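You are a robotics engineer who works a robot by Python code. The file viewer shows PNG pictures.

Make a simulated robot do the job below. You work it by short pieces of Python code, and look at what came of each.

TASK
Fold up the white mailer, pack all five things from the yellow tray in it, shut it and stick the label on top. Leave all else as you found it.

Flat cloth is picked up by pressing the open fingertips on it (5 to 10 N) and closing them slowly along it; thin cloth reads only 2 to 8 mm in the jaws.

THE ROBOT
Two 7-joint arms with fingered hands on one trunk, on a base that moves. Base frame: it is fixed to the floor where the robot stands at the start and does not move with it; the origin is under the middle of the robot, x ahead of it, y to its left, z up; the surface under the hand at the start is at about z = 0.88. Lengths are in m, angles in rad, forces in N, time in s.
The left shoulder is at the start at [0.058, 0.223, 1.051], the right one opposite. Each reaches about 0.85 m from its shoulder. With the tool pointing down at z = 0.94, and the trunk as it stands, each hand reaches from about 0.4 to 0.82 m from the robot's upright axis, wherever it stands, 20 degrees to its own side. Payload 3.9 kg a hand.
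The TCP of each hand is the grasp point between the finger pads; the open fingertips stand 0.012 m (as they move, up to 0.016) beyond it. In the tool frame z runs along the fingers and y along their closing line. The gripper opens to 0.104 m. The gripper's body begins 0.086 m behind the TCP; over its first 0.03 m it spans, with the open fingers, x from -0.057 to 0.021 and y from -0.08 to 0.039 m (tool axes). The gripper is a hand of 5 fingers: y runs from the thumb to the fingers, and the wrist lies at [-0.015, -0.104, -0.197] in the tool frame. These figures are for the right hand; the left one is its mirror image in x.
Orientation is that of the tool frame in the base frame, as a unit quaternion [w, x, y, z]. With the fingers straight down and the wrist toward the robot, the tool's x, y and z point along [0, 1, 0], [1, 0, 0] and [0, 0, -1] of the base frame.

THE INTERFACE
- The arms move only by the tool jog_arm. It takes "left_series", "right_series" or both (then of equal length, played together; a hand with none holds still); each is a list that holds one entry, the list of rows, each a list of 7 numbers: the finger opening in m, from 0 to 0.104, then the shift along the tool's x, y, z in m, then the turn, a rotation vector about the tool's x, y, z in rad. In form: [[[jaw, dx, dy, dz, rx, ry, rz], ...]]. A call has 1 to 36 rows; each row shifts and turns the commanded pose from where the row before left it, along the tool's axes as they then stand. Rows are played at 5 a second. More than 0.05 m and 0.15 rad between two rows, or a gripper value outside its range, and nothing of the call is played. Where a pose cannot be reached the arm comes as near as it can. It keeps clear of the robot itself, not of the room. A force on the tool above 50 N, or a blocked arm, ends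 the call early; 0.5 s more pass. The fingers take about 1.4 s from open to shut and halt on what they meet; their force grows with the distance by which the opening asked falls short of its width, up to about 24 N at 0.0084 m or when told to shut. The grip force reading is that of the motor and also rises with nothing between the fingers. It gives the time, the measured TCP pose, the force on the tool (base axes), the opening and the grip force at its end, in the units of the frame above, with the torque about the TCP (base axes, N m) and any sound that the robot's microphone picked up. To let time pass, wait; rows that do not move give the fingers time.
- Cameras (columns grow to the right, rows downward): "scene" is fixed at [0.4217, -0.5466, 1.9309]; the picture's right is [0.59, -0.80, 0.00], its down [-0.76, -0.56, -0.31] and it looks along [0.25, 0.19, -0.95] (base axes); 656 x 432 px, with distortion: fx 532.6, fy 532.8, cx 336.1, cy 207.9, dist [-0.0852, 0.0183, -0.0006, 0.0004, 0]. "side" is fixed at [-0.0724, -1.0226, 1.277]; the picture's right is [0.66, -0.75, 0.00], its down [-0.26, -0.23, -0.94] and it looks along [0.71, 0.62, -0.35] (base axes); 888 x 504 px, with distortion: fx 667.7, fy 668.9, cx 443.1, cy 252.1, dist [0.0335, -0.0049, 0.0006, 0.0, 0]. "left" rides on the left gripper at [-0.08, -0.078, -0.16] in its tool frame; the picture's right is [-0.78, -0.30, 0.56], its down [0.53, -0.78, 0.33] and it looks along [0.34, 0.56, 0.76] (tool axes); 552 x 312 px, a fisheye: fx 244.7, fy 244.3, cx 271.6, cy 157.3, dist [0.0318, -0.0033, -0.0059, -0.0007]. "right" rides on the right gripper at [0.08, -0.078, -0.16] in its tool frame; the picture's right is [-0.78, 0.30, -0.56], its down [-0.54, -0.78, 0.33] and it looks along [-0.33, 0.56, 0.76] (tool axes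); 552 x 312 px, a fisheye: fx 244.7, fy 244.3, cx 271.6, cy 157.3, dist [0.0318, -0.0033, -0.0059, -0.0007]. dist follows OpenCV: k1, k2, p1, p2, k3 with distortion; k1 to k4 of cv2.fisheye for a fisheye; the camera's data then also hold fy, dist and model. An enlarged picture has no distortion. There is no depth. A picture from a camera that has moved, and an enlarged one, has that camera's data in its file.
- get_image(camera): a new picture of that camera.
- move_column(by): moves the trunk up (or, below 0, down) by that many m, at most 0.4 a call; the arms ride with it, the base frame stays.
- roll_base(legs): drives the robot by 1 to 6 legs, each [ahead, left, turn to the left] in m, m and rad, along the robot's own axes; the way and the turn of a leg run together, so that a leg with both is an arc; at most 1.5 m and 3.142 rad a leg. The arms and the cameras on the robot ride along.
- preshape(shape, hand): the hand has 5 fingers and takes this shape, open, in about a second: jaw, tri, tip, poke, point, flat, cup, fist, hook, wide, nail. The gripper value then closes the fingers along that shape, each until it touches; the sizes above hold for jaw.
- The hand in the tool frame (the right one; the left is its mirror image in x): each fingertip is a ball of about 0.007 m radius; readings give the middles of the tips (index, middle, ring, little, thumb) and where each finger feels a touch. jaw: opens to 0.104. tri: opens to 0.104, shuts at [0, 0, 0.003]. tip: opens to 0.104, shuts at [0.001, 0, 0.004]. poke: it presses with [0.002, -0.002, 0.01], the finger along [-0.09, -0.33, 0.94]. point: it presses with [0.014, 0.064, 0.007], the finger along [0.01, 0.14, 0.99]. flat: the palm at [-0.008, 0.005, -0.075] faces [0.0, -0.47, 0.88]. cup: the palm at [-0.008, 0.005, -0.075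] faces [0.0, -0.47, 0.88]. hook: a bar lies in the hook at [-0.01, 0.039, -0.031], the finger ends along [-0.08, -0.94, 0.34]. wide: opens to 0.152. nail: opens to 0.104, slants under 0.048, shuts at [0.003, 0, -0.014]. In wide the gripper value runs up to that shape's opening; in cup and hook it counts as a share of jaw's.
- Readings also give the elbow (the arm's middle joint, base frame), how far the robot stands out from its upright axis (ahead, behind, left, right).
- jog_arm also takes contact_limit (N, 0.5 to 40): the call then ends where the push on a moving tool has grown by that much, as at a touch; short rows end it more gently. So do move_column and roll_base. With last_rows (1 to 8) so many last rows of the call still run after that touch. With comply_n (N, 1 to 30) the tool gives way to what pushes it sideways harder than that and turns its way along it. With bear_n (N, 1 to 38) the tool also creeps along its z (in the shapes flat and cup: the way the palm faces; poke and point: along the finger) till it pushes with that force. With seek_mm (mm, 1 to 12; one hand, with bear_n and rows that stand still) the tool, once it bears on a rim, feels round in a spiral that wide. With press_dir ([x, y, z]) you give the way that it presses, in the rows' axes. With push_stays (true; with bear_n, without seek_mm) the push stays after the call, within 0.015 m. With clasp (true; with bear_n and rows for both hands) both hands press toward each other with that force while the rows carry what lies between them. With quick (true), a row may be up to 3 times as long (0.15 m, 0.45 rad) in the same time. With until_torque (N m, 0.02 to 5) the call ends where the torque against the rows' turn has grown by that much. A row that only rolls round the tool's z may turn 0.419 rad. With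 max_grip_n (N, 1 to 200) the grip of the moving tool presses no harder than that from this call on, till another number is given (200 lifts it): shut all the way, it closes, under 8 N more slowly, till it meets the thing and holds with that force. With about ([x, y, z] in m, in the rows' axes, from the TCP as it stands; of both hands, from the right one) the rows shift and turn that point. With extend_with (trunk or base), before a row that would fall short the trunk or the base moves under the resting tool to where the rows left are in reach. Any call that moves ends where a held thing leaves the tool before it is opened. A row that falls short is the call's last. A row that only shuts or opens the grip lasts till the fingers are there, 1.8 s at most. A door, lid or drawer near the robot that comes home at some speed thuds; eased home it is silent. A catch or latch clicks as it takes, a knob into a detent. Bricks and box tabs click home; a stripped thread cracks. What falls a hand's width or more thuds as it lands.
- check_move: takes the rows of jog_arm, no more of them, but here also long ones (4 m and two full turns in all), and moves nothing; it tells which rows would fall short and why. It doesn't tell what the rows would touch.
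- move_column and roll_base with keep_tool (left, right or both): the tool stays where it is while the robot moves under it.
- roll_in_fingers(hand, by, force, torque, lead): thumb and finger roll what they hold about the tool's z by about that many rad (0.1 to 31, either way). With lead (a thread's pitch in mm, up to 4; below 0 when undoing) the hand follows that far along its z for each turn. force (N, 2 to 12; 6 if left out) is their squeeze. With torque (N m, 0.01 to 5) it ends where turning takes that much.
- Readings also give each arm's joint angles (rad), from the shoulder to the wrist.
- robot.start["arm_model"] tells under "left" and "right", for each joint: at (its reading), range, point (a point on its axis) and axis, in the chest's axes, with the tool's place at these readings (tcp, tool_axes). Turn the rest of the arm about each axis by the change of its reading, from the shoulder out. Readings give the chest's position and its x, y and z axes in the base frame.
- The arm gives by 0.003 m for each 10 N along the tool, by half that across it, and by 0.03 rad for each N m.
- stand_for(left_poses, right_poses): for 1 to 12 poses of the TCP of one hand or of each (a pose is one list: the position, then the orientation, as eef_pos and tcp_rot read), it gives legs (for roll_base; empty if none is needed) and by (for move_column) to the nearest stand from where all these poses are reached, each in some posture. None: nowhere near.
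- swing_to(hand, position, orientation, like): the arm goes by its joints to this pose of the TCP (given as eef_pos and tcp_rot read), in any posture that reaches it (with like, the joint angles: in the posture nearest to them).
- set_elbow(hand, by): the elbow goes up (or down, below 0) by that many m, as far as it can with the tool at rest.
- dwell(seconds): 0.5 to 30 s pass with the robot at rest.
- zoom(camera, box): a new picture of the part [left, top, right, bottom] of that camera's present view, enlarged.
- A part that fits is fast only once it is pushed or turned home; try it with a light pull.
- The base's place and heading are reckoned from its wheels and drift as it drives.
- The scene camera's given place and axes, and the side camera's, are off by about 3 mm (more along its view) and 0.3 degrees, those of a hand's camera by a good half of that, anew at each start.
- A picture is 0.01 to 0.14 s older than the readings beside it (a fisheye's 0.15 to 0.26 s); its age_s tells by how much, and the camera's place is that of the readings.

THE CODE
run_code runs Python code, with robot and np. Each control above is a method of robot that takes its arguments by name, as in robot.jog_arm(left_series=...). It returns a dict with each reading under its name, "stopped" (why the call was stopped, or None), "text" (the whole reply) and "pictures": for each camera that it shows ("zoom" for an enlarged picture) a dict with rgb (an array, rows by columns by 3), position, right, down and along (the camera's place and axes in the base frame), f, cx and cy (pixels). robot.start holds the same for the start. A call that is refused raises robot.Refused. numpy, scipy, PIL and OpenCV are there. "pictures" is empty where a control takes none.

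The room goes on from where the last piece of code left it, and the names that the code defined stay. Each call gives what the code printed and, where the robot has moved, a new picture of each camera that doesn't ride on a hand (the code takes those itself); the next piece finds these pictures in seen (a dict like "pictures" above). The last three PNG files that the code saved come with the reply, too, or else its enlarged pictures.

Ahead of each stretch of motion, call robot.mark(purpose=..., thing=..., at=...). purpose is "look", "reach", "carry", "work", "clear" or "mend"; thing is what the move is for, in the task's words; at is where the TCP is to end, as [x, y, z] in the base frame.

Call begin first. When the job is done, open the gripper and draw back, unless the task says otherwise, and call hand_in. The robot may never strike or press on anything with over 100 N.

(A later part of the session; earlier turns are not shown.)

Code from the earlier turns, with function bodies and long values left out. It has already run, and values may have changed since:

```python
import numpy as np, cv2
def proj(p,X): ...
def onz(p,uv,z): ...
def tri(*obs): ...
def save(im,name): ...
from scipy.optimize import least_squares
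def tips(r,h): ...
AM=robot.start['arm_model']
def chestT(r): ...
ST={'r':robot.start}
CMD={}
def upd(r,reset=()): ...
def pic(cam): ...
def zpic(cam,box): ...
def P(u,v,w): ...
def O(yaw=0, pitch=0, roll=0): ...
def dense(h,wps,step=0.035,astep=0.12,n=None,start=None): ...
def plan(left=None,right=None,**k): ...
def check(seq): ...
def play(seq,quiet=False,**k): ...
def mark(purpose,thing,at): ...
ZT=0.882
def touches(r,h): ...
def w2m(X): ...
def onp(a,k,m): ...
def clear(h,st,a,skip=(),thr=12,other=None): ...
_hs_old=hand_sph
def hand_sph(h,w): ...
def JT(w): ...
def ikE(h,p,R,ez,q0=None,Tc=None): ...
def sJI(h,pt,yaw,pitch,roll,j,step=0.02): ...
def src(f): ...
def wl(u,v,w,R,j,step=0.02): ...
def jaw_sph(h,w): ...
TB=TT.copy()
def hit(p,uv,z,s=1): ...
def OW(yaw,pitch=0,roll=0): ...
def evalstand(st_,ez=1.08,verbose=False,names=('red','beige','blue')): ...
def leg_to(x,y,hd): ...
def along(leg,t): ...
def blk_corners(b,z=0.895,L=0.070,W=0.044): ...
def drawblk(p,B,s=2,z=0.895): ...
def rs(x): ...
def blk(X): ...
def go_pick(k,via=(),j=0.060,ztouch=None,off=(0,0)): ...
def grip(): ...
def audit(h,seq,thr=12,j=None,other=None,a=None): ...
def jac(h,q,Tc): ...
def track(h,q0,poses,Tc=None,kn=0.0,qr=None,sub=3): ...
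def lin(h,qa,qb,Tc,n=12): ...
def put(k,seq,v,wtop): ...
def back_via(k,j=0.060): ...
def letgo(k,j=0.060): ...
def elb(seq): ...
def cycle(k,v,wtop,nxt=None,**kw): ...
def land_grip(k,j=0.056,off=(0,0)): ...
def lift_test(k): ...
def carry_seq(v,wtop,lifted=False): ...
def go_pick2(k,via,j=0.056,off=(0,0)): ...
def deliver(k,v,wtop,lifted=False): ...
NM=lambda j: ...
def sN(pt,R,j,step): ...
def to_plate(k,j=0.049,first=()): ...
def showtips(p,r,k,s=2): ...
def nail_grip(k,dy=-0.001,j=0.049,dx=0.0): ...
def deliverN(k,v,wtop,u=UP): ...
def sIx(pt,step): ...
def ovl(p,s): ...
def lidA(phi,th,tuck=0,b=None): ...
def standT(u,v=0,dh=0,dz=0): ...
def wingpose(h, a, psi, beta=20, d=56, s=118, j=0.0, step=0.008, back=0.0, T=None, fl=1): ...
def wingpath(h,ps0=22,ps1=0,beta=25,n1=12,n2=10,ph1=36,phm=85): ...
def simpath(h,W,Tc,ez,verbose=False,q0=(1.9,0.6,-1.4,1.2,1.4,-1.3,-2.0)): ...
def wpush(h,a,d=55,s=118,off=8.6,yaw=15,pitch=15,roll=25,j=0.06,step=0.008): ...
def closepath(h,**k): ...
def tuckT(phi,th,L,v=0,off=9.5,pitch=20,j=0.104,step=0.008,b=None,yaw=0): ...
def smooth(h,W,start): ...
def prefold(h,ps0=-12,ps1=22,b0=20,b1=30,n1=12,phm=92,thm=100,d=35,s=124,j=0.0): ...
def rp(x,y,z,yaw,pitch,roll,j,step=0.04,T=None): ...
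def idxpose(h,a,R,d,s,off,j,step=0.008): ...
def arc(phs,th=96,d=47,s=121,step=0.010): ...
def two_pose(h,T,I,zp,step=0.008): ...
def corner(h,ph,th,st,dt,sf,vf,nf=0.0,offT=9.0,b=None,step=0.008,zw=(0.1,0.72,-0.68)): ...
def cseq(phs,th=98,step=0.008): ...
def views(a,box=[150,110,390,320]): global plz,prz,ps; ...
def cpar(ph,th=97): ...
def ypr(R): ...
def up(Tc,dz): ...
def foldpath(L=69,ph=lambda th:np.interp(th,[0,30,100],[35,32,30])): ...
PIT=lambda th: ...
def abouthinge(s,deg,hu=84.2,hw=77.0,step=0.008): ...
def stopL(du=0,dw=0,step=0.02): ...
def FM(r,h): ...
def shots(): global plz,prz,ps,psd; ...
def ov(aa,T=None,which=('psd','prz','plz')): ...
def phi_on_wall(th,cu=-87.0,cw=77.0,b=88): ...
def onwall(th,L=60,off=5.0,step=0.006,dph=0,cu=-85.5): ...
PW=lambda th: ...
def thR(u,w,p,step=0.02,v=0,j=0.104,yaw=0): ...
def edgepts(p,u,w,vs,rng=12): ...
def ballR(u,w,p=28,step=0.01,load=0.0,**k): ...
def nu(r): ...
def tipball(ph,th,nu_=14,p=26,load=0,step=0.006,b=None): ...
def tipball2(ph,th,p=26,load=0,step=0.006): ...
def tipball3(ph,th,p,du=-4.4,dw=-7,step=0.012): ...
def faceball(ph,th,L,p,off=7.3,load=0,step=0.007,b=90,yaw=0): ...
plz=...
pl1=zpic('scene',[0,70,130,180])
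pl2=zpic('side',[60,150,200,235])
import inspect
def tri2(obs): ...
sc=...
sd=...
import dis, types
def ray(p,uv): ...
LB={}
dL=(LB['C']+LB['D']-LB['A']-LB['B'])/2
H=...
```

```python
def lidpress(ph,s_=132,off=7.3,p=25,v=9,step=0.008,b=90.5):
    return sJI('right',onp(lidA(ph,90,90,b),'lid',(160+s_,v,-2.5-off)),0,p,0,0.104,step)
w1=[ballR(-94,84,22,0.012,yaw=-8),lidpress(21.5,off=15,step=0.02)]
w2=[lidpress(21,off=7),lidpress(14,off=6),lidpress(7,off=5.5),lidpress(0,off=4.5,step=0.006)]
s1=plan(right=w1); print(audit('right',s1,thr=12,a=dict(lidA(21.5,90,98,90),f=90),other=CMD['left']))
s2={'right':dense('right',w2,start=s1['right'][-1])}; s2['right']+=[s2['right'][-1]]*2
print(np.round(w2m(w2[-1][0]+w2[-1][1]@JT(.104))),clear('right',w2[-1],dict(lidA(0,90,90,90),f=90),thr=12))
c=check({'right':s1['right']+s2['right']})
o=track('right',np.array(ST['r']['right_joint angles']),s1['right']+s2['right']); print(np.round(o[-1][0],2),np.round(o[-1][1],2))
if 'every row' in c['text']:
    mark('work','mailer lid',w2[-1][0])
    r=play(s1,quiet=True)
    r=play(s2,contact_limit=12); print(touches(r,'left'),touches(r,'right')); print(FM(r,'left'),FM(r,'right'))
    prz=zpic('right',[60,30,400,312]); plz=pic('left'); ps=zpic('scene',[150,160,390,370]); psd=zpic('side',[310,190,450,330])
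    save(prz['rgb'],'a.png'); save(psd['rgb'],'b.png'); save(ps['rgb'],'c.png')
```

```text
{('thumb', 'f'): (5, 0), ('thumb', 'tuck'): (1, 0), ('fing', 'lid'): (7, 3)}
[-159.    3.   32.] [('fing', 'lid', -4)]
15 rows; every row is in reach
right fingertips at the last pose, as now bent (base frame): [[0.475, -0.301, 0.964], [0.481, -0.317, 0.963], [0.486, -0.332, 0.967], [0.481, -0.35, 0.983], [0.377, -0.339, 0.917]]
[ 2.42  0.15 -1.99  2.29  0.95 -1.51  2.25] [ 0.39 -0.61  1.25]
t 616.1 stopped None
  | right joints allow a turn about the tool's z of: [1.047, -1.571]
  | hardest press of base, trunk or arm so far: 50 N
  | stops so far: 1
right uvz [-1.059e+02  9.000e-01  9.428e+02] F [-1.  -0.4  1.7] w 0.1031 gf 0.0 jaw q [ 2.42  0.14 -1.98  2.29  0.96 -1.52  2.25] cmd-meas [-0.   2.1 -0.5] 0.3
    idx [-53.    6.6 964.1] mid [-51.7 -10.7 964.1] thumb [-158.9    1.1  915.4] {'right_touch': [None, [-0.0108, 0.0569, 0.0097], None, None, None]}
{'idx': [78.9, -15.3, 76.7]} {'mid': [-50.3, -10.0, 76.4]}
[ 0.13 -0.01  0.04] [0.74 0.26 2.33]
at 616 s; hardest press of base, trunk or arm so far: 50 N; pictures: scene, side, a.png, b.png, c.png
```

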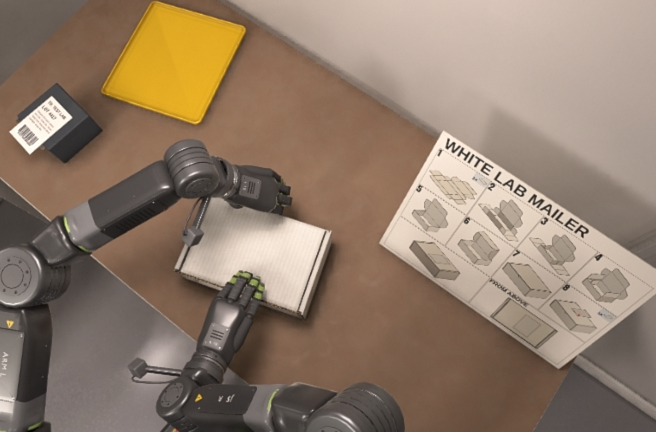

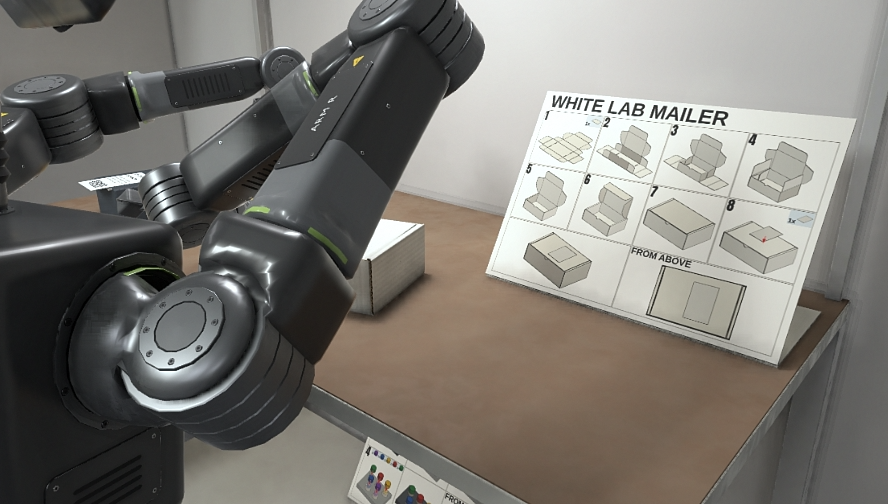

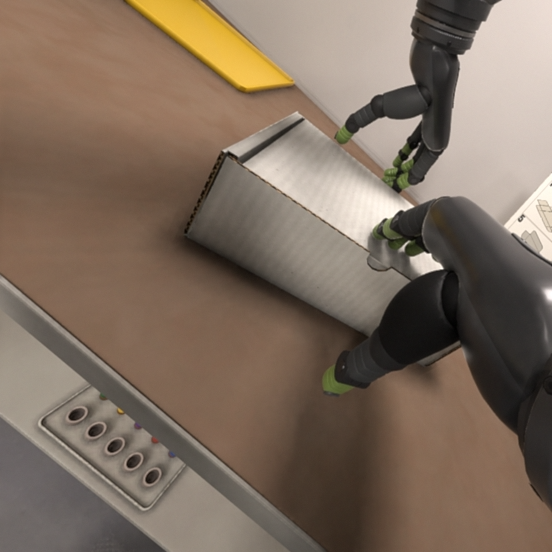

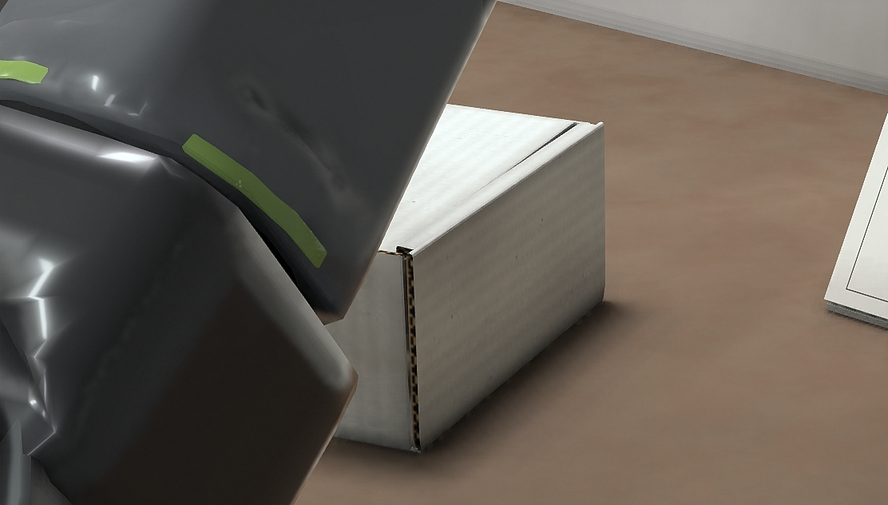

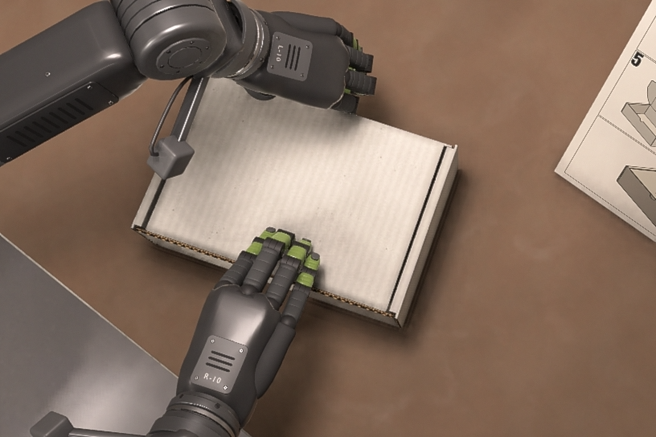

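```python
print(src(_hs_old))
LE=(LB['A']+LB['B'])/2; LE[2]=0.953; LY=-8.1; ld=np.array([np.cos(np.radians(LY)),np.sin(np.radians(LY)),0]); ln=np.array([-ld[1],ld[0],0])
def labpose(s_,dz=0,p=72,j=0.03,step=0.03,dy=0,yaw=LY):
    R=OW(yaw,p,0); return [LE+ld*s_/1000+ln*dy/1000+[0,0,dz/1000]-R@np.array([-0.001,0,0.004]),R,j,step]
r=ST['r']; qL=np.array(r['left_joint angles']); qR=np.array(r['right_joint angles']); Tc0=chestT(r)
print(np.round(qL,2),r['left_elbow'],r['chest position'])
pre=labpose(-35,4)
p0=CMD['left'][0]
wL=[[p0+TB[:3,:3]@[0.006,0,0.035],CMD['left'][1],0.066,0.02],
    [np.array([0.54,-0.08,1.07]),OW(-48,8,8),0.055,0.045],
    [np.array([0.41,0.14,1.05]),OW(-22,45,2),0.04,0.045],
    pre]
sL=dense('left',wL,astep=0.14)
o=track('left',qL,sL+dense('left',[labpose(11)],start=sL[-1]))
for i,x in enumerate(o): print(i,np.round(x[0],2),np.round(x[1],3),round(x[2]*1000,1),np.round(x[3][5],3))
c=check({'left':sL+[labpose(11)[:3]]})
```

```text
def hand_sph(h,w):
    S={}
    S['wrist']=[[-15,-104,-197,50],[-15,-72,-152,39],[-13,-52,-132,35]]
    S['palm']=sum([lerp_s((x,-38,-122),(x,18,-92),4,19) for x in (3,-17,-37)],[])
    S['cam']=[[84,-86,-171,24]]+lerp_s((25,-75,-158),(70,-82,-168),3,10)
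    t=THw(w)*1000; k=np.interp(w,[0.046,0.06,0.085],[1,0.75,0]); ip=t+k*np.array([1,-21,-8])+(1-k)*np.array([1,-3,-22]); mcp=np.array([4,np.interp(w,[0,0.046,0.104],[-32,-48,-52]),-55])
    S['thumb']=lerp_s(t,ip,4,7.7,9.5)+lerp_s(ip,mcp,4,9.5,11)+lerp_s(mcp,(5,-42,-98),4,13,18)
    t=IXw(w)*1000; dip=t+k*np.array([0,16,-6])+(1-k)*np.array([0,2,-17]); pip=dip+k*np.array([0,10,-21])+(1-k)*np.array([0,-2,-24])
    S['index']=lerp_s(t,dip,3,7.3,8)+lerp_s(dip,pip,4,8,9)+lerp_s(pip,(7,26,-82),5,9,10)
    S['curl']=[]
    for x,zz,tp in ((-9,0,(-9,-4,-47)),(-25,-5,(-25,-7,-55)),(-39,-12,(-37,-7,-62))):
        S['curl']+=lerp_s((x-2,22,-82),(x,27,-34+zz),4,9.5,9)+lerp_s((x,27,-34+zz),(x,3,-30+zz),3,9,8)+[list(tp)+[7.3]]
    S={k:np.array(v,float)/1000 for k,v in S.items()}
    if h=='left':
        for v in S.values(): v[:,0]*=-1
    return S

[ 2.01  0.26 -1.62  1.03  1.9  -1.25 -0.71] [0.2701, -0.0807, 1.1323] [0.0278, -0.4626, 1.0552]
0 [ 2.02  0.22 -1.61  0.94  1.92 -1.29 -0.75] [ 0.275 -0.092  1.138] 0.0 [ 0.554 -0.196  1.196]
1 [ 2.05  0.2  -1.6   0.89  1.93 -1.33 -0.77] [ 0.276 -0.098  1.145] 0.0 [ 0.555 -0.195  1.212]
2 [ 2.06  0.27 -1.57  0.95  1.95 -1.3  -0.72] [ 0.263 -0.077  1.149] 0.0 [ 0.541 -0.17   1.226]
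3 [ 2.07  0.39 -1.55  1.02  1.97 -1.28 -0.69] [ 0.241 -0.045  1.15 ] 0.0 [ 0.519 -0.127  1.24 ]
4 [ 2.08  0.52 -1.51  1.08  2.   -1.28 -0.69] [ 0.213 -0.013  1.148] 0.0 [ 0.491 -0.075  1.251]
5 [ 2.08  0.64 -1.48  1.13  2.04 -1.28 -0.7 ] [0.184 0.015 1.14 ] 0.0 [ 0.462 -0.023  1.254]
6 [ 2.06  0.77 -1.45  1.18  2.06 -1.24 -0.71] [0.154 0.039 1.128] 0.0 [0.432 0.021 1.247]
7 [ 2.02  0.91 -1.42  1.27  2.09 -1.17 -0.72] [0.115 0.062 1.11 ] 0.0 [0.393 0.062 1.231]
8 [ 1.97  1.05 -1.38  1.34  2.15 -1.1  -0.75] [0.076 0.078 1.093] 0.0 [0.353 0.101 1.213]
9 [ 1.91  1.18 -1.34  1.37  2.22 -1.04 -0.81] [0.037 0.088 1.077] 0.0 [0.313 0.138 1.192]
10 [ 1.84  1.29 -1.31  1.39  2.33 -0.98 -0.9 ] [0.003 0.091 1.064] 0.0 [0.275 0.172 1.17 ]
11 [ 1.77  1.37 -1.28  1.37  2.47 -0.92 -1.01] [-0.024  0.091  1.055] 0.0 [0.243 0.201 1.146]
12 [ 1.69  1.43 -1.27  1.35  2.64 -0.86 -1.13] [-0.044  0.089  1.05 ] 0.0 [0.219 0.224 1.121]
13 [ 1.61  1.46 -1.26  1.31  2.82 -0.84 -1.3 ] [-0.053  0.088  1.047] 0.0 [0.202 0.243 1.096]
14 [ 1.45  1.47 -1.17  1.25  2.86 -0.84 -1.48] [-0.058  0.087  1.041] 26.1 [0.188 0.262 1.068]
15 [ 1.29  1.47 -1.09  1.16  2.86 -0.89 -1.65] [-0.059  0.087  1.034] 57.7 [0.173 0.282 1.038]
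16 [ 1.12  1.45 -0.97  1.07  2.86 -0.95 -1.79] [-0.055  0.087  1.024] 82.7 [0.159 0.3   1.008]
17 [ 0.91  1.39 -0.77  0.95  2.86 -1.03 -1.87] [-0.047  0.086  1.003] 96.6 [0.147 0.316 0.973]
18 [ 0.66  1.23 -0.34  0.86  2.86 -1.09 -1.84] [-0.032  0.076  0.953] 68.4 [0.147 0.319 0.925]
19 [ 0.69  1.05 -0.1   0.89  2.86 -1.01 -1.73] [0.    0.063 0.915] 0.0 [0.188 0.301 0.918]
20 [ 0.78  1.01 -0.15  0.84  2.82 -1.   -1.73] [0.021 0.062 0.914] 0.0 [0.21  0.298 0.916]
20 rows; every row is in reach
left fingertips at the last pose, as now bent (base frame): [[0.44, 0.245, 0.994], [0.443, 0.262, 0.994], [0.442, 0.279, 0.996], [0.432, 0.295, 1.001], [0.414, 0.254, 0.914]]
at 616 s; hardest press of base, trunk or arm so far: 50 N; pictures: scene, side
```

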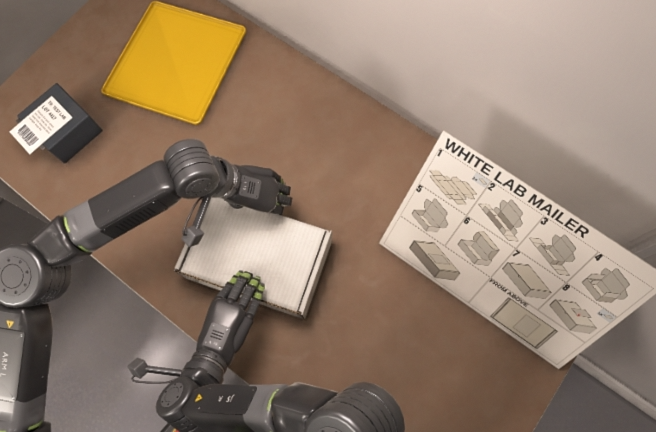

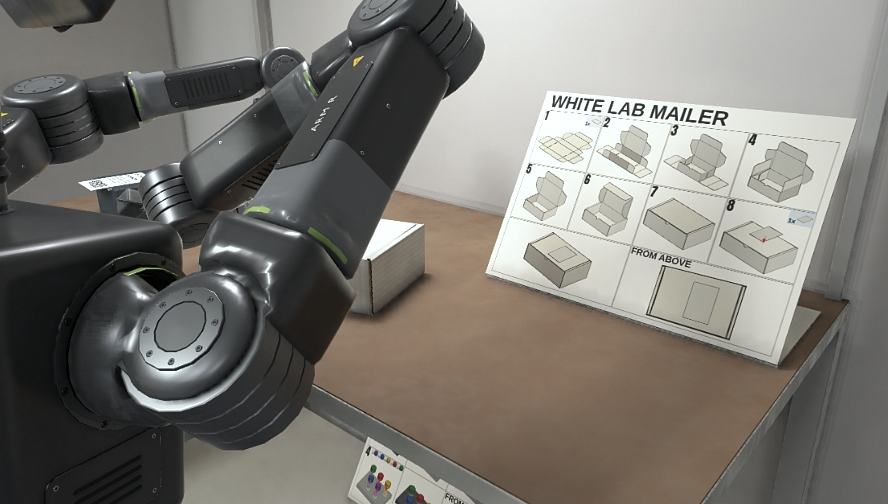

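```python
rgL=np.array(AM['left']['range']); print(np.round(rgL,2).tolist())
def fam(h,s,q0,zs):
    for ez in zs:
        q,e,el=ikE(h,s[0],s[1],ez,q0,Tc0); rg=np.array(AM[h]['range']); m=np.minimum(q-rg[:,0],rg[:,1]-q)
        print('  ez',ez,np.round(q,2),'err',round(e*1000,1),np.round(el,3),'margin',round(m.min(),2))
for p in (72,62):
  for yaw in (LY,LY+12):
    print('pick',p,yaw); fam('left',labpose(11,p=p,yaw=yaw),o[-1][0],(0.86,0.9,0.95,1.0))
for yaw in (0,12):
  for p in (65,55):
    print('place',yaw,p); fam('left',wl(-46,-15,100,O(yaw,p,0),0),np.array([1.2,0.8,-1.2,2.1,2.5,-1.2,-1.9]),(0.85,0.92,1.0,1.1,1.2))
```

```text
[[-1.15, 2.97], [-0.4, 2.57], [-2.57, 2.57], [0.03, 2.51], [-2.86, 2.86], [-2.01, 2.01], [-3.0, 3.0]]
pick 72 -8.1
  ez 0.86 [ 0.89  0.67  0.61  0.85  1.86 -1.27 -1.44] err 3.3 [0.098 0.019 0.87 ] margin 0.74
  ez 0.9 [ 0.77  0.94  0.02  0.84  2.62 -1.03 -1.65] err 0.0 [0.032 0.054 0.9  ] margin 0.25
  ez 0.95 [ 0.89  1.15 -0.6   0.84  3.27 -0.99 -1.92] err 0.0 [0.007 0.076 0.95 ] margin -0.4
  ez 1.0 [ 1.32  1.24 -1.44  0.84  3.81 -1.06 -2.13] err 0.0 [0.009 0.088 1.   ] margin -0.94
pick 72 3.9000000000000004
  ez 0.86 [ 0.53  0.87  0.24  1.17  2.48 -0.69 -1.6 ] err 0.0 [0.004 0.032 0.86 ] margin 0.38
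  ez 0.9 [ 0.5   1.05 -0.03  1.17  3.01 -0.62 -1.9 ] err 0.0 [-0.025  0.055  0.9  ] margin -0.15
  ez 0.95 [ 0.6   1.23 -0.42  1.17  3.58 -0.65 -2.24] err 0.0 [-0.039  0.075  0.95 ] margin -0.71
  ez 1.0 [ 1.06  1.36 -1.15  1.17  4.02 -0.76 -2.47] err 0.0 [-0.035  0.087  1.   ] margin -1.16
pick 62 -8.1
  ez 0.86 [ 0.91  0.68  0.6   0.93  1.65 -1.29 -1.28] err 5.7 [0.098 0.024 0.877] margin 0.71
  ez 0.9 [ 0.8   0.92  0.16  0.91  2.2  -1.05 -1.38] err 0.0 [0.039 0.053 0.9  ] margin 0.66
  ez 0.95 [ 0.85  1.15 -0.4   0.91  2.85 -0.91 -1.63] err 0.0 [0.001 0.076 0.95 ] margin 0.01
  ez 1.0 [ 1.22  1.28 -1.14  0.91  3.39 -0.9  -1.89] err 0.0 [-0.006  0.088  1.   ] margin -0.53
pick 62 3.9000000000000004
  ez 0.86 [ 0.59  0.84  0.34  1.23  1.98 -0.77 -1.19] err 0.0 [0.017 0.031 0.86 ] margin 0.89
  ez 0.9 [ 0.52  1.04  0.09  1.23  2.44 -0.59 -1.4 ] err 0.0 [-0.023  0.056  0.9  ] margin 0.42
  ez 0.95 [ 0.55  1.23 -0.24  1.23  3.04 -0.51 -1.77] err 0.0 [-0.044  0.074  0.95 ] margin -0.18
  ez 1.0 [ 0.89  1.38 -0.83  1.23  3.62 -0.54 -2.14] err 0.0 [-0.047  0.085  1.   ] margin -0.75
place 0 65
  ez 0.85 [ 1.06  0.24 -1.28  2.21  2.36  1.65 -2.04] err 0.0 [ 0.219 -0.103  0.85 ] margin 0.31
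  ez 0.92 [ 1.33  0.28 -1.51  2.21  2.51  1.83 -1.83] err 0.0 [ 0.252 -0.078  0.92 ] margin 0.18
  ez 1.0 [ 1.6   0.27 -1.74  2.21  2.72  1.97 -1.57] err 0.0 [ 0.276 -0.075  1.   ] margin 0.04
  ez 1.1 [ 1.93  0.17 -2.01  2.21  3.04  2.07 -1.19] err 0.0 [ 0.29  -0.103  1.1  ] margin -0.18
  ez 1.2 [ 2.26 -0.05 -2.27  2.21  3.45  2.02 -0.7 ] err 0.0 [ 0.28  -0.178  1.2  ] margin -0.58
place 0 55
  ez 0.85 [ 1.06  0.17 -1.16  2.23  2.55  1.73 -2.17] err 0.0 [ 0.229 -0.122  0.85 ] margin 0.28
  ez 0.92 [ 1.32  0.25 -1.37  2.23  2.72  1.87 -1.92] err 0.0 [ 0.257 -0.087  0.92 ] margin 0.14
  ez 1.0 [ 1.59  0.27 -1.59  2.23  2.94  1.95 -1.63] err 0.0 [ 0.275 -0.073  1.   ] margin -0.07
  ez 1.1 [ 1.92  0.22 -1.86  2.23  3.22  1.98 -1.26] err 0.0 [ 0.282 -0.087  1.1  ] margin -0.36
  ez 1.2 [ 2.25  0.07 -2.13  2.23  3.53  1.88 -0.85] err 0.0 [ 0.269 -0.14   1.2  ] margin -0.67
place 12 65
  ez 0.85 [ 1.08  0.09 -1.31  2.08  2.22  1.84 -2.11] err 0.0 [ 0.24  -0.146  0.85 ] margin 0.17
  ez 0.92 [ 1.34  0.13 -1.52  2.08  2.44  2.04 -1.9 ] err 0.0 [ 0.274 -0.122  0.92 ] margin -0.03
  ez 1.0 [ 1.6   0.12 -1.73  2.07  2.74  2.19 -1.62] err 0.0 [ 0.297 -0.119  1.   ] margin -0.19
  ez 1.1 [ 1.92  0.02 -1.98  2.07  3.2   2.26 -1.17] err 0.0 [ 0.306 -0.146  1.1  ] margin -0.34
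  ez 1.2 [ 2.27 -0.19 -2.23  2.07  3.73  2.11 -0.66] err 0.0 [ 0.285 -0.222  1.2  ] margin -0.86
place 12 55
  ez 0.85 [ 1.07  0.03 -1.19  2.1   2.37  1.9  -2.21] err 0.0 [ 0.246 -0.165  0.85 ] margin 0.11
  ez 0.92 [ 1.33  0.1  -1.38  2.1   2.61  2.08 -1.96] err 0.0 [ 0.277 -0.13   0.92 ] margin -0.07
  ez 1.0 [ 1.59  0.13 -1.59  2.1   2.92  2.18 -1.65] err 0.0 [ 0.296 -0.116  1.   ] margin -0.17
  ez 1.1 [ 1.92  0.08 -1.84  2.1   3.34  2.18 -1.22] err 0.0 [ 0.301 -0.13   1.1  ] margin -0.48
  ez 1.2 [ 2.26 -0.06 -2.09  2.1   3.76  2.02 -0.8 ] err 0.0 [ 0.281 -0.184  1.2  ] margin -0.9
at 616 s; hardest press of base, trunk or arm so far: 50 N; pictures: none, as the robot has not moved
```

```python
qp,e,el=ikE('left',labpose(11,p=68)[0],labpose(11,p=68)[1],0.9,np.array([0.78,0.94,0.05,0.86,2.45,-1.03,-1.55]),Tc0); print(np.round(qp,2),e,el)
for p in (55,45,35):
    print('place B',p); fam('left',wl(-44,-21,108,O(0,p,0),0),np.array([2.25,0.07,-2.13,2.23,0.39,-1.88,2.29]),(1.1,1.17,1.24,1.3))
def carry(pe,mid):
    st=labpose(11,p=68,j=0)
    return dense('left',[labpose(4,30,66,0,0.015),mid[0],mid[1],wl(-30,-21,190,O(0,pe,0),0,0.04),wl(-44,-21,108,O(0,pe,0),0,0.02)],start=st[:3],astep=0.14)
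for pe,mid in ((42,[[np.array([0.45,0.15,1.09]),OW(-15,40,0),0,0.045],[np.array([0.50,-0.10,1.12]),OW(-5,25,0),0,0.045]]),):
    sC=carry(pe,mid); o=track('left',qp,sC)
    for i,x in enumerate(o): print(i,np.round(x[0],2),np.round(x[1],3),round(x[2]*1000,1),np.round(x[3][5],3))
```

```text
[ 0.77  0.94  0.07  0.87  2.46 -1.03 -1.54] 1.1973586178309915e-13 [0.03232646 0.05367362 0.9       ]
place B 55
  ez 1.1 [ 1.92  0.21 -1.83  2.21  0.09 -1.97  1.86] err 0.0 [ 0.283 -0.089  1.1  ] margin 0.04
  ez 1.17 [ 2.15  0.13 -2.01  2.21  0.3  -1.92  2.13] err 0.0 [ 0.276 -0.119  1.17 ] margin 0.09
  ez 1.24 [ 2.4  -0.02 -2.21  2.21  0.52 -1.79  2.43] err 0.0 [ 0.254 -0.176  1.24 ] margin 0.22
  ez 1.3 [ 2.79 -0.38 -2.44  2.21  0.78 -1.45  2.88] err 0.0 [ 0.191 -0.313  1.3  ] margin 0.02
place B 45
  ez 1.1 [ 1.91  0.25 -1.69  2.19  0.29 -1.9   1.78] err 0.0 [ 0.277 -0.079  1.1  ] margin 0.11
  ez 1.17 [ 2.14  0.2  -1.88  2.19  0.47 -1.8   2.03] err 0.0 [ 0.266 -0.098  1.17 ] margin 0.2
  ez 1.24 [ 2.4   0.09 -2.09  2.19  0.63 -1.65  2.28] err 0.0 [ 0.243 -0.141  1.24 ] margin 0.32
  ez 1.3 [ 2.67 -0.1  -2.29  2.19  0.78 -1.42  2.55] err 0.0 [ 0.204 -0.218  1.3  ] margin 0.28
place B 35
  ez 1.1 [ 1.9   0.28 -1.56  2.14  0.5  -1.84  1.7 ] err 0.0 [ 0.274 -0.072  1.1  ] margin 0.17
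  ez 1.17 [ 2.14  0.25 -1.77  2.14  0.66 -1.71  1.92] err 0.0 [ 0.258 -0.084  1.17 ] margin 0.3
  ez 1.24 [ 2.4   0.17 -1.99  2.14  0.79 -1.52  2.12] err 0.0 [ 0.233 -0.118  1.24 ] margin 0.37
  ez 1.3 [ 2.65  0.02 -2.21  2.14  0.91 -1.28  2.34] err 0.0 [ 0.197 -0.179  1.3  ] margin 0.32
0 [ 0.76  0.96  0.07  0.9   2.46 -1.01 -1.51] [0.025 0.057 0.905] 0.0 [0.203 0.299 0.945]
1 [ 0.77  0.99  0.06  0.93  2.45 -0.99 -1.46] [0.021 0.061 0.912] 0.0 [0.201 0.299 0.962]
2 [ 0.84  1.06 -0.03  0.97  2.39 -0.98 -1.35] [0.016 0.07  0.933] 0.0 [0.203 0.299 1.001]
3 [ 0.95  1.14 -0.18  1.06  2.29 -0.96 -1.15] [0.011 0.08  0.962] 0.0 [0.214 0.282 1.06 ]
4 [ 1.14  1.18 -0.35  1.16  2.14 -0.97 -0.91] [0.015 0.086 0.989] 0.0 [0.23  0.254 1.119]
5 [ 1.33  1.16 -0.48  1.22  1.97 -1.05 -0.71] [0.031 0.087 1.009] 0.0 [0.25  0.224 1.167]
6 [ 1.39  1.16 -0.55  1.33  1.87 -1.04 -0.53] [0.033 0.088 1.016] 0.0 [0.262 0.187 1.187]
7 [ 1.44  1.15 -0.61  1.46  1.75 -1.02 -0.34] [0.038 0.088 1.021] 0.0 [0.274 0.145 1.202]
8 [ 1.5   1.12 -0.67  1.56  1.61 -1.03 -0.14] [0.049 0.086 1.027] 0.0 [0.286 0.1   1.216]
9 [ 1.57  1.07 -0.72  1.65  1.48 -1.08  0.05] [0.068 0.083 1.034] 0.0 [0.298 0.053 1.228]
10 [ 1.63  1.   -0.77  1.72  1.36 -1.15  0.22] [0.09  0.077 1.042] 0.0 [0.309 0.007 1.239]
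11 [ 1.69  0.93 -0.82  1.77  1.27 -1.24  0.37] [0.115 0.069 1.051] 0.0 [ 0.319 -0.038  1.249]
12 [ 1.73  0.86 -0.86  1.83  1.18 -1.31  0.52] [0.136 0.059 1.059] 0.0 [ 0.322 -0.082  1.252]
13 [ 1.75  0.79 -0.91  1.94  1.02 -1.37  0.72] [0.156 0.049 1.062] 0.0 [ 0.317 -0.136  1.242]
14 [ 1.77  0.69 -0.97  2.03  0.86 -1.46  0.91] [0.184 0.03  1.067] 0.0 [ 0.312 -0.193  1.228]
15 [ 1.79  0.56 -1.04  2.08  0.71 -1.58  1.07] [0.216 0.004 1.072] 0.0 [ 0.308 -0.249  1.211]
16 [ 1.81  0.44 -1.12  2.1   0.57 -1.71  1.2 ] [ 0.245 -0.026  1.077] 0.0 [ 0.305 -0.3    1.193]
17 [ 1.81  0.33 -1.2   2.1   0.46 -1.81  1.3 ] [ 0.267 -0.056  1.078] 0.0 [ 0.303 -0.341  1.173]
18 [ 1.81  0.25 -1.27  2.09  0.36 -1.9   1.38] [ 0.279 -0.076  1.077] 0.0 [ 0.302 -0.369  1.153]
19 [ 1.8   0.24 -1.3   2.1   0.32 -1.92  1.41] [ 0.282 -0.079  1.071] 0.0 [ 0.302 -0.374  1.139]
20 [ 1.77  0.25 -1.33  2.12  0.29 -1.92  1.43] [ 0.282 -0.079  1.063] 0.0 [ 0.3   -0.375  1.125]
21 [ 1.74  0.25 -1.37  2.14  0.26 -1.93  1.46] [ 0.282 -0.078  1.053] 0.0 [ 0.297 -0.376  1.107]
22 [ 1.71  0.25 -1.41  2.16  0.22 -1.94  1.49] [ 0.281 -0.078  1.042] 0.0 [ 0.293 -0.377  1.088]
23 [ 1.68  0.26 -1.45  2.18  0.17 -1.94  1.52] [ 0.28  -0.076  1.031] 0.0 [ 0.289 -0.377  1.067]
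at 616 s; hardest press of base, trunk or arm so far: 50 N; pictures: none, as the robot has not moved
```

```python
def boxdist(X,c,ax,half):
    q=np.abs((X-c)@ax.T)-half; return np.linalg.norm(np.maximum(q,0),axis=1)+np.minimum(q.max(1),0)
AXL=np.array([ld,ln,[0,0,1.]])
OBS={'disp':(LE+ld*0.088+[0,0,-0.037],np.array([0.056,0.059,0.037])),'bar':(LE+ld*0.029+[0,0,-0.003],np.array([0.004,0.05,0.003])),'label':(LE+ld*0.057,np.array([0.057,0.038,0.0003]))}
def clrL(s,h='left',thr=15,shape='tip'):
    S=(hand_sph if shape=='tip' else jaw_sph)(h,s[2]); out=[]
    for k,v in S.items():
        X=s[0]+v[:,:3]@s[1].T
        for n,(c,hf) in OBS.items():
            d=((boxdist(X,c,AXL,hf)-v[:,3])*1000).min()
            if d<thr: out.append((k,n,round(d)))
        d=((boxdist(X,np.array([0.72,-0.2,0.85]),np.eye(3),np.array([0.4,0.7,0.0295]))-v[:,3])*1000).min()
        if d<thr+10: out.append((k,'TABLE',round(d)))
    return out
PK=68
liftL=[CMD['left'][0]+TB[:3,:3]@[0.005,0,0.04],CMD['left'][1],0.07,0.02]
liftR=[CMD['right'][0]+[0,0,0.035],CMD['right'][1],0.104,0.02]
s0=plan(left=[liftL],right=[liftR])
pre=labpose(-32,2,PK,0.035)
wL=[[np.array([0.53,-0.07,1.06]),OW(-46,10,7),0.08,0.045],
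    [np.array([0.40,0.12,1.045]),OW(-20,44,2),0.05,0.045],
    [np.array([0.372,0.225,0.995]),OW(-11,61,0),0.036,0.04],
    pre]
stL=[liftL[0],liftL[1],0.104]
sL=dense('left',wL,astep=0.14,start=stL)
hovR=wl(40,-75,140,O(82,0,-8),0.03,0.03)
wR=[wl(-70,-40,150,O(30,16,-3),0.075,0.03),hovR]
sR=dense('right',wR,start=liftR[:3],n=len(sL))
aC=dict(lidA(0,90,90,90.5),f=90)
for i,(a_,b_) in enumerate(zip(sL,sR)): print(i,clrL(a_),clear('right',b_,aC,thr=15,other=a_),clear('left',a_,aC,thr=15))
print(clrL(labpose(10,0,PK,0.03)),clrL(labpose(10,0,PK,0.0)))
o=track('right',qR,s0['right']+sR); print([np.round(x[1],2).tolist() for x in o[::4]],np.round(o[-1][0],2))
c=check({'left':s0['left']+sL+[labpose(10,0,PK)[:3]],'right':s0['right']+sR+[sR[-1]]})
```

```text
0 [] [] []
1 [] [] []
2 [] [] []
3 [] [] []
4 [] [] []
5 [] [] []
6 [] [] []
7 [] [] []
8 [] [] []
9 [] [] []
10 [] [] []
11 [] [] []
12 [] [] []
13 [] [] []
14 [] [] []
[('thumb', 'label', 13)] [('thumb', 'label', 2), ('index', 'label', 6)]
[[0.39, -0.61, 1.25], [0.38, -0.7, 1.26], [0.38, -0.77, 1.23], [0.4, -0.77, 1.2], [0.43, -0.73, 1.16]] [ 2.12  0.5  -1.66  1.25  2.17 -1.18 -0.75]
19 rows; every row is in reach
left fingertips at the last pose, as now bent (base frame): [[0.442, 0.244, 0.993], [0.444, 0.261, 0.993], [0.443, 0.278, 0.996], [0.434, 0.295, 1.002], [0.41, 0.255, 0.915]]
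right fingertips at the last pose, as now bent (base frame): [[0.573, -0.296, 1.019], [0.59, -0.293, 1.02], [0.605, -0.289, 1.026], [0.618, -0.289, 1.047], [0.6, -0.411, 1.021]]
at 616 s; hardest press of base, trunk or arm so far: 50 N; pictures: scene, side
```

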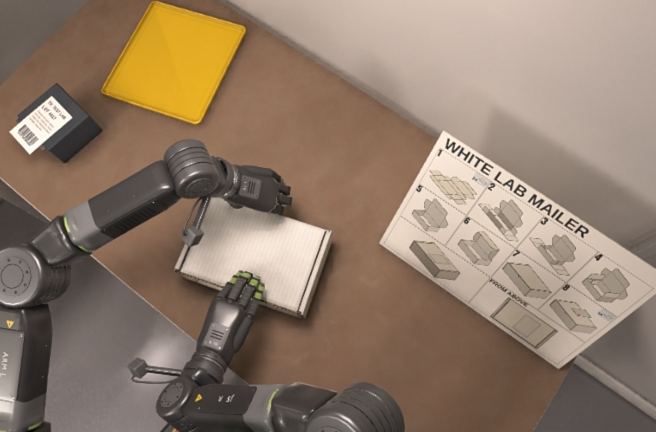

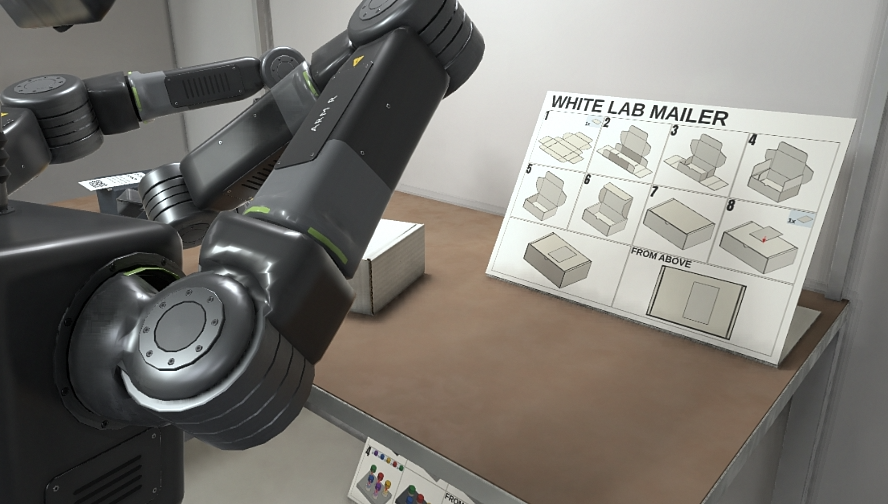

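```python
mark('clear','mailer',liftL[0])
r=play(s0,quiet=True)
mark('reach','label',pre[0])
r=upd(robot.preshape(shape='tip',hand='left')); CMD['left'][2]=0.104
r=play({'left':sL+[sL[-1]]*2,'right':sR+[sR[-1]]*2}); print(r['left_elbow'],r['right_elbow'],r['left_eef_pos'],np.round(pre[0],4))
plz=zpic('left',[130,60,430,312]); pl1=zpic('scene',[0,70,130,200]); pl2=zpic('side',[20,130,200,245])
def drawlab(p,s=1,C=None):
    C=np.array([LB[k] for k in 'ABCDA']) if C is None else np.vstack([C,C[:1]])
    im=cv2.resize(p['rgb'],None,fx=s,fy=s,interpolation=cv2.INTER_CUBIC).copy()
    X=np.vstack([np.linspace(C[i],C[i+1],12) for i in range(len(C)-1)]); uv=(proj(p,X)+.5)*s-.5
    cv2.polylines(im,[np.round(uv*16).astype(np.int32)],False,(255,0,0),1,cv2.LINE_AA,4)
    for t in tips(ST['r'],'left')[[0,4]]:
        q=(proj(p,t[None])[0]+.5)*s-.5; cv2.circle(im,(int(q[0]),int(q[1])),3,(255,0,255),-1)
    return im
save(drawlab(plz,2),'a.png'); save(drawlab(pl1),'b.png'); save(drawlab(pl2),'c.png')
```

```text
t 625.1 stopped None
  | left joints allow a turn about the tool's z of: [0.524, -1.047]
  | right joints allow a turn about the tool's z of: [3.316, -1.047]
  | hardest press of base, trunk or arm so far: 50 N
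  | stops so far: 1
left uvz [ 34.3 568.6 957.9] F [ 0.3  0.1 -0.5] w 0.0379 gf 0.1 tip q [ 0.65  0.9   0.38  0.96  2.26 -1.13 -1.42] cmd-meas [ 0.5 -0.5 -1.4] 0.2
    idx [ 45.6 562.1 979.2] mid [ -2.2 595.9 971.9] thumb [ 28.9 571.2 933.7] {}
right uvz [  41.2  -74.3 1021.9] F [-0.9 -0.4 -0.1] w 0.0299 gf 0.0 jaw q [ 2.12  0.51 -1.66  1.26  2.17 -1.18 -0.74] cmd-meas [-1.2 -0.7  0.1] 0.2
    idx [  39.4  -52.3 1016.5] mid [  55.5  -53.5 1019.8] thumb [  37.7  -96.9 1019.2] {}
[0.019, 0.0454, 0.8821] [0.441, -0.7118, 1.1576] [0.3828, 0.2586, 0.9579] [0.3834 0.2583 0.9565]
at 625 s; hardest press of base, trunk or arm so far: 50 N; pictures: scene, side, a.png, b.png, c.png
```

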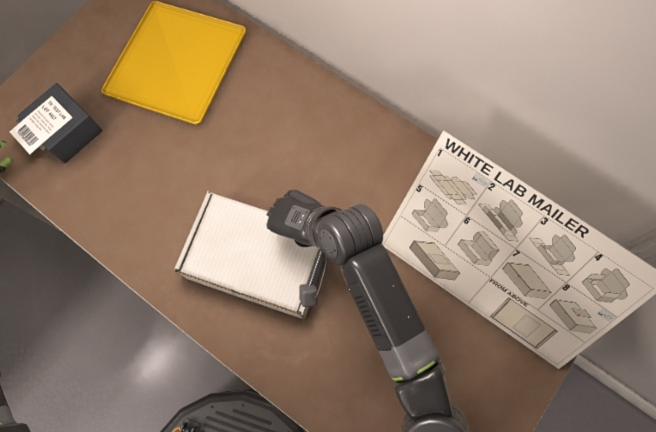

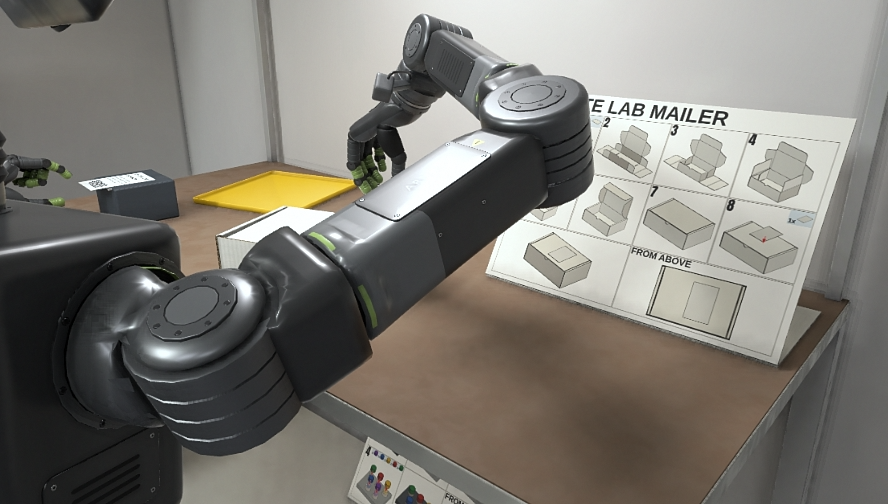

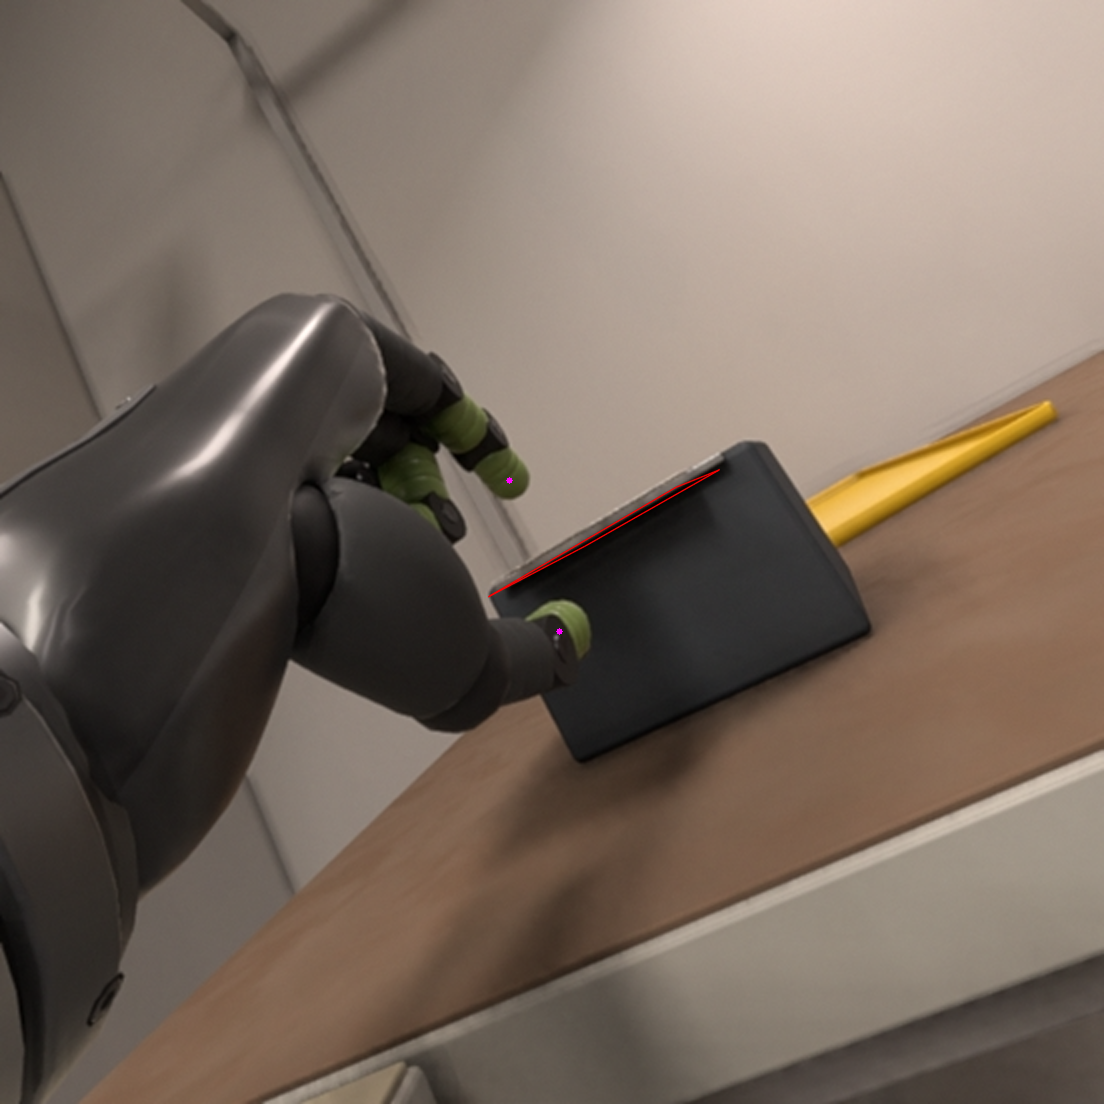

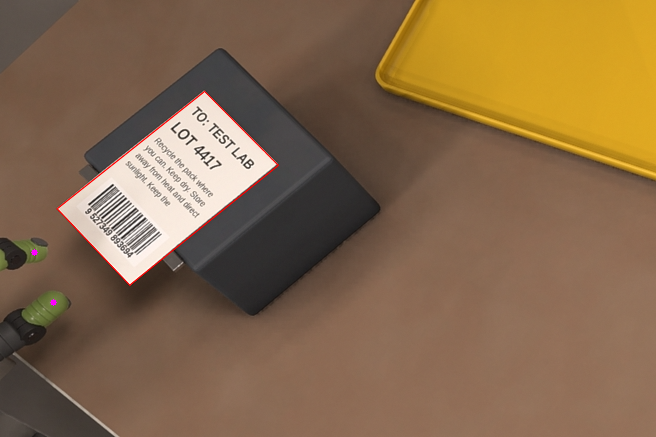

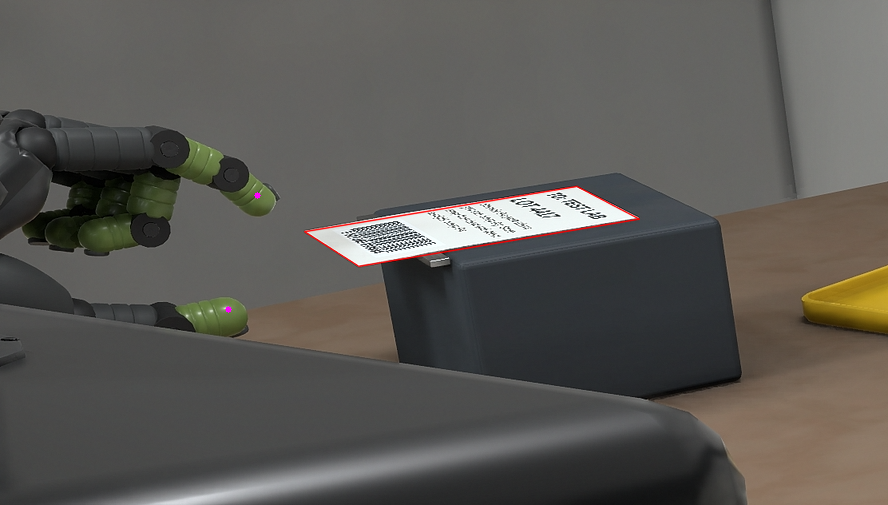

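```python
g=labpose(13,0.7,PK,0.026,0.014)
sq=plan(left=[g])
mark('reach','label',g[0])
r=play(sq,quiet=True)
r=play({'left':[[g[0],g[1],0.0]]*3},max_grip_n=6)
print(r['left_touch'],np.round(tips(r,'left')[[0,4]],4),np.round([(t-LE)@ld*1000 for t in tips(r,'left')[[0,4]]],1))
plz=zpic('left',[200,120,360,260]); pl1=zpic('scene',[0,70,130,200]); pl2=zpic('side',[50,140,190,230])
save(plz['rgb'],'a.png'); save(drawlab(pl1),'b.png'); save(drawlab(pl2),'c.png')
```

```text
t 628.4 stopped None
  | left joints allow a turn about the tool's z of: [0.349, -1.047]
  | hardest press of base, trunk or arm so far: 50 N
  | stops so far: 1
left uvz [ 74.7 548.6 957.9] F [1.1 1.  1.9] w 0.0 gf 5.7 tip q [ 0.79  0.86  0.26  0.89  2.23 -1.09 -1.45] cmd-meas [ 0.4 -0.4 -2.7] 0.2
    idx [ 77.4 543.7 959.9] mid [ 33.6 578.9 973.5] thumb [ 73.7 547.8 948. ] {'left_touch': [[-0.0036, -0.0004, 0.0064], None, None, None, [-0.0009, -0.0051, -0.0033]]}
[[-0.0036, -0.0004, 0.0064], None, None, None, [-0.0009, -0.0051, -0.0033]] [[0.4315 0.2484 0.9599]
 [0.4267 0.2511 0.948 ]] [13.3  8.2]
at 628 s; hardest press of base, trunk or arm so far: 50 N; pictures: scene, side, a.png, b.png, c.png
```

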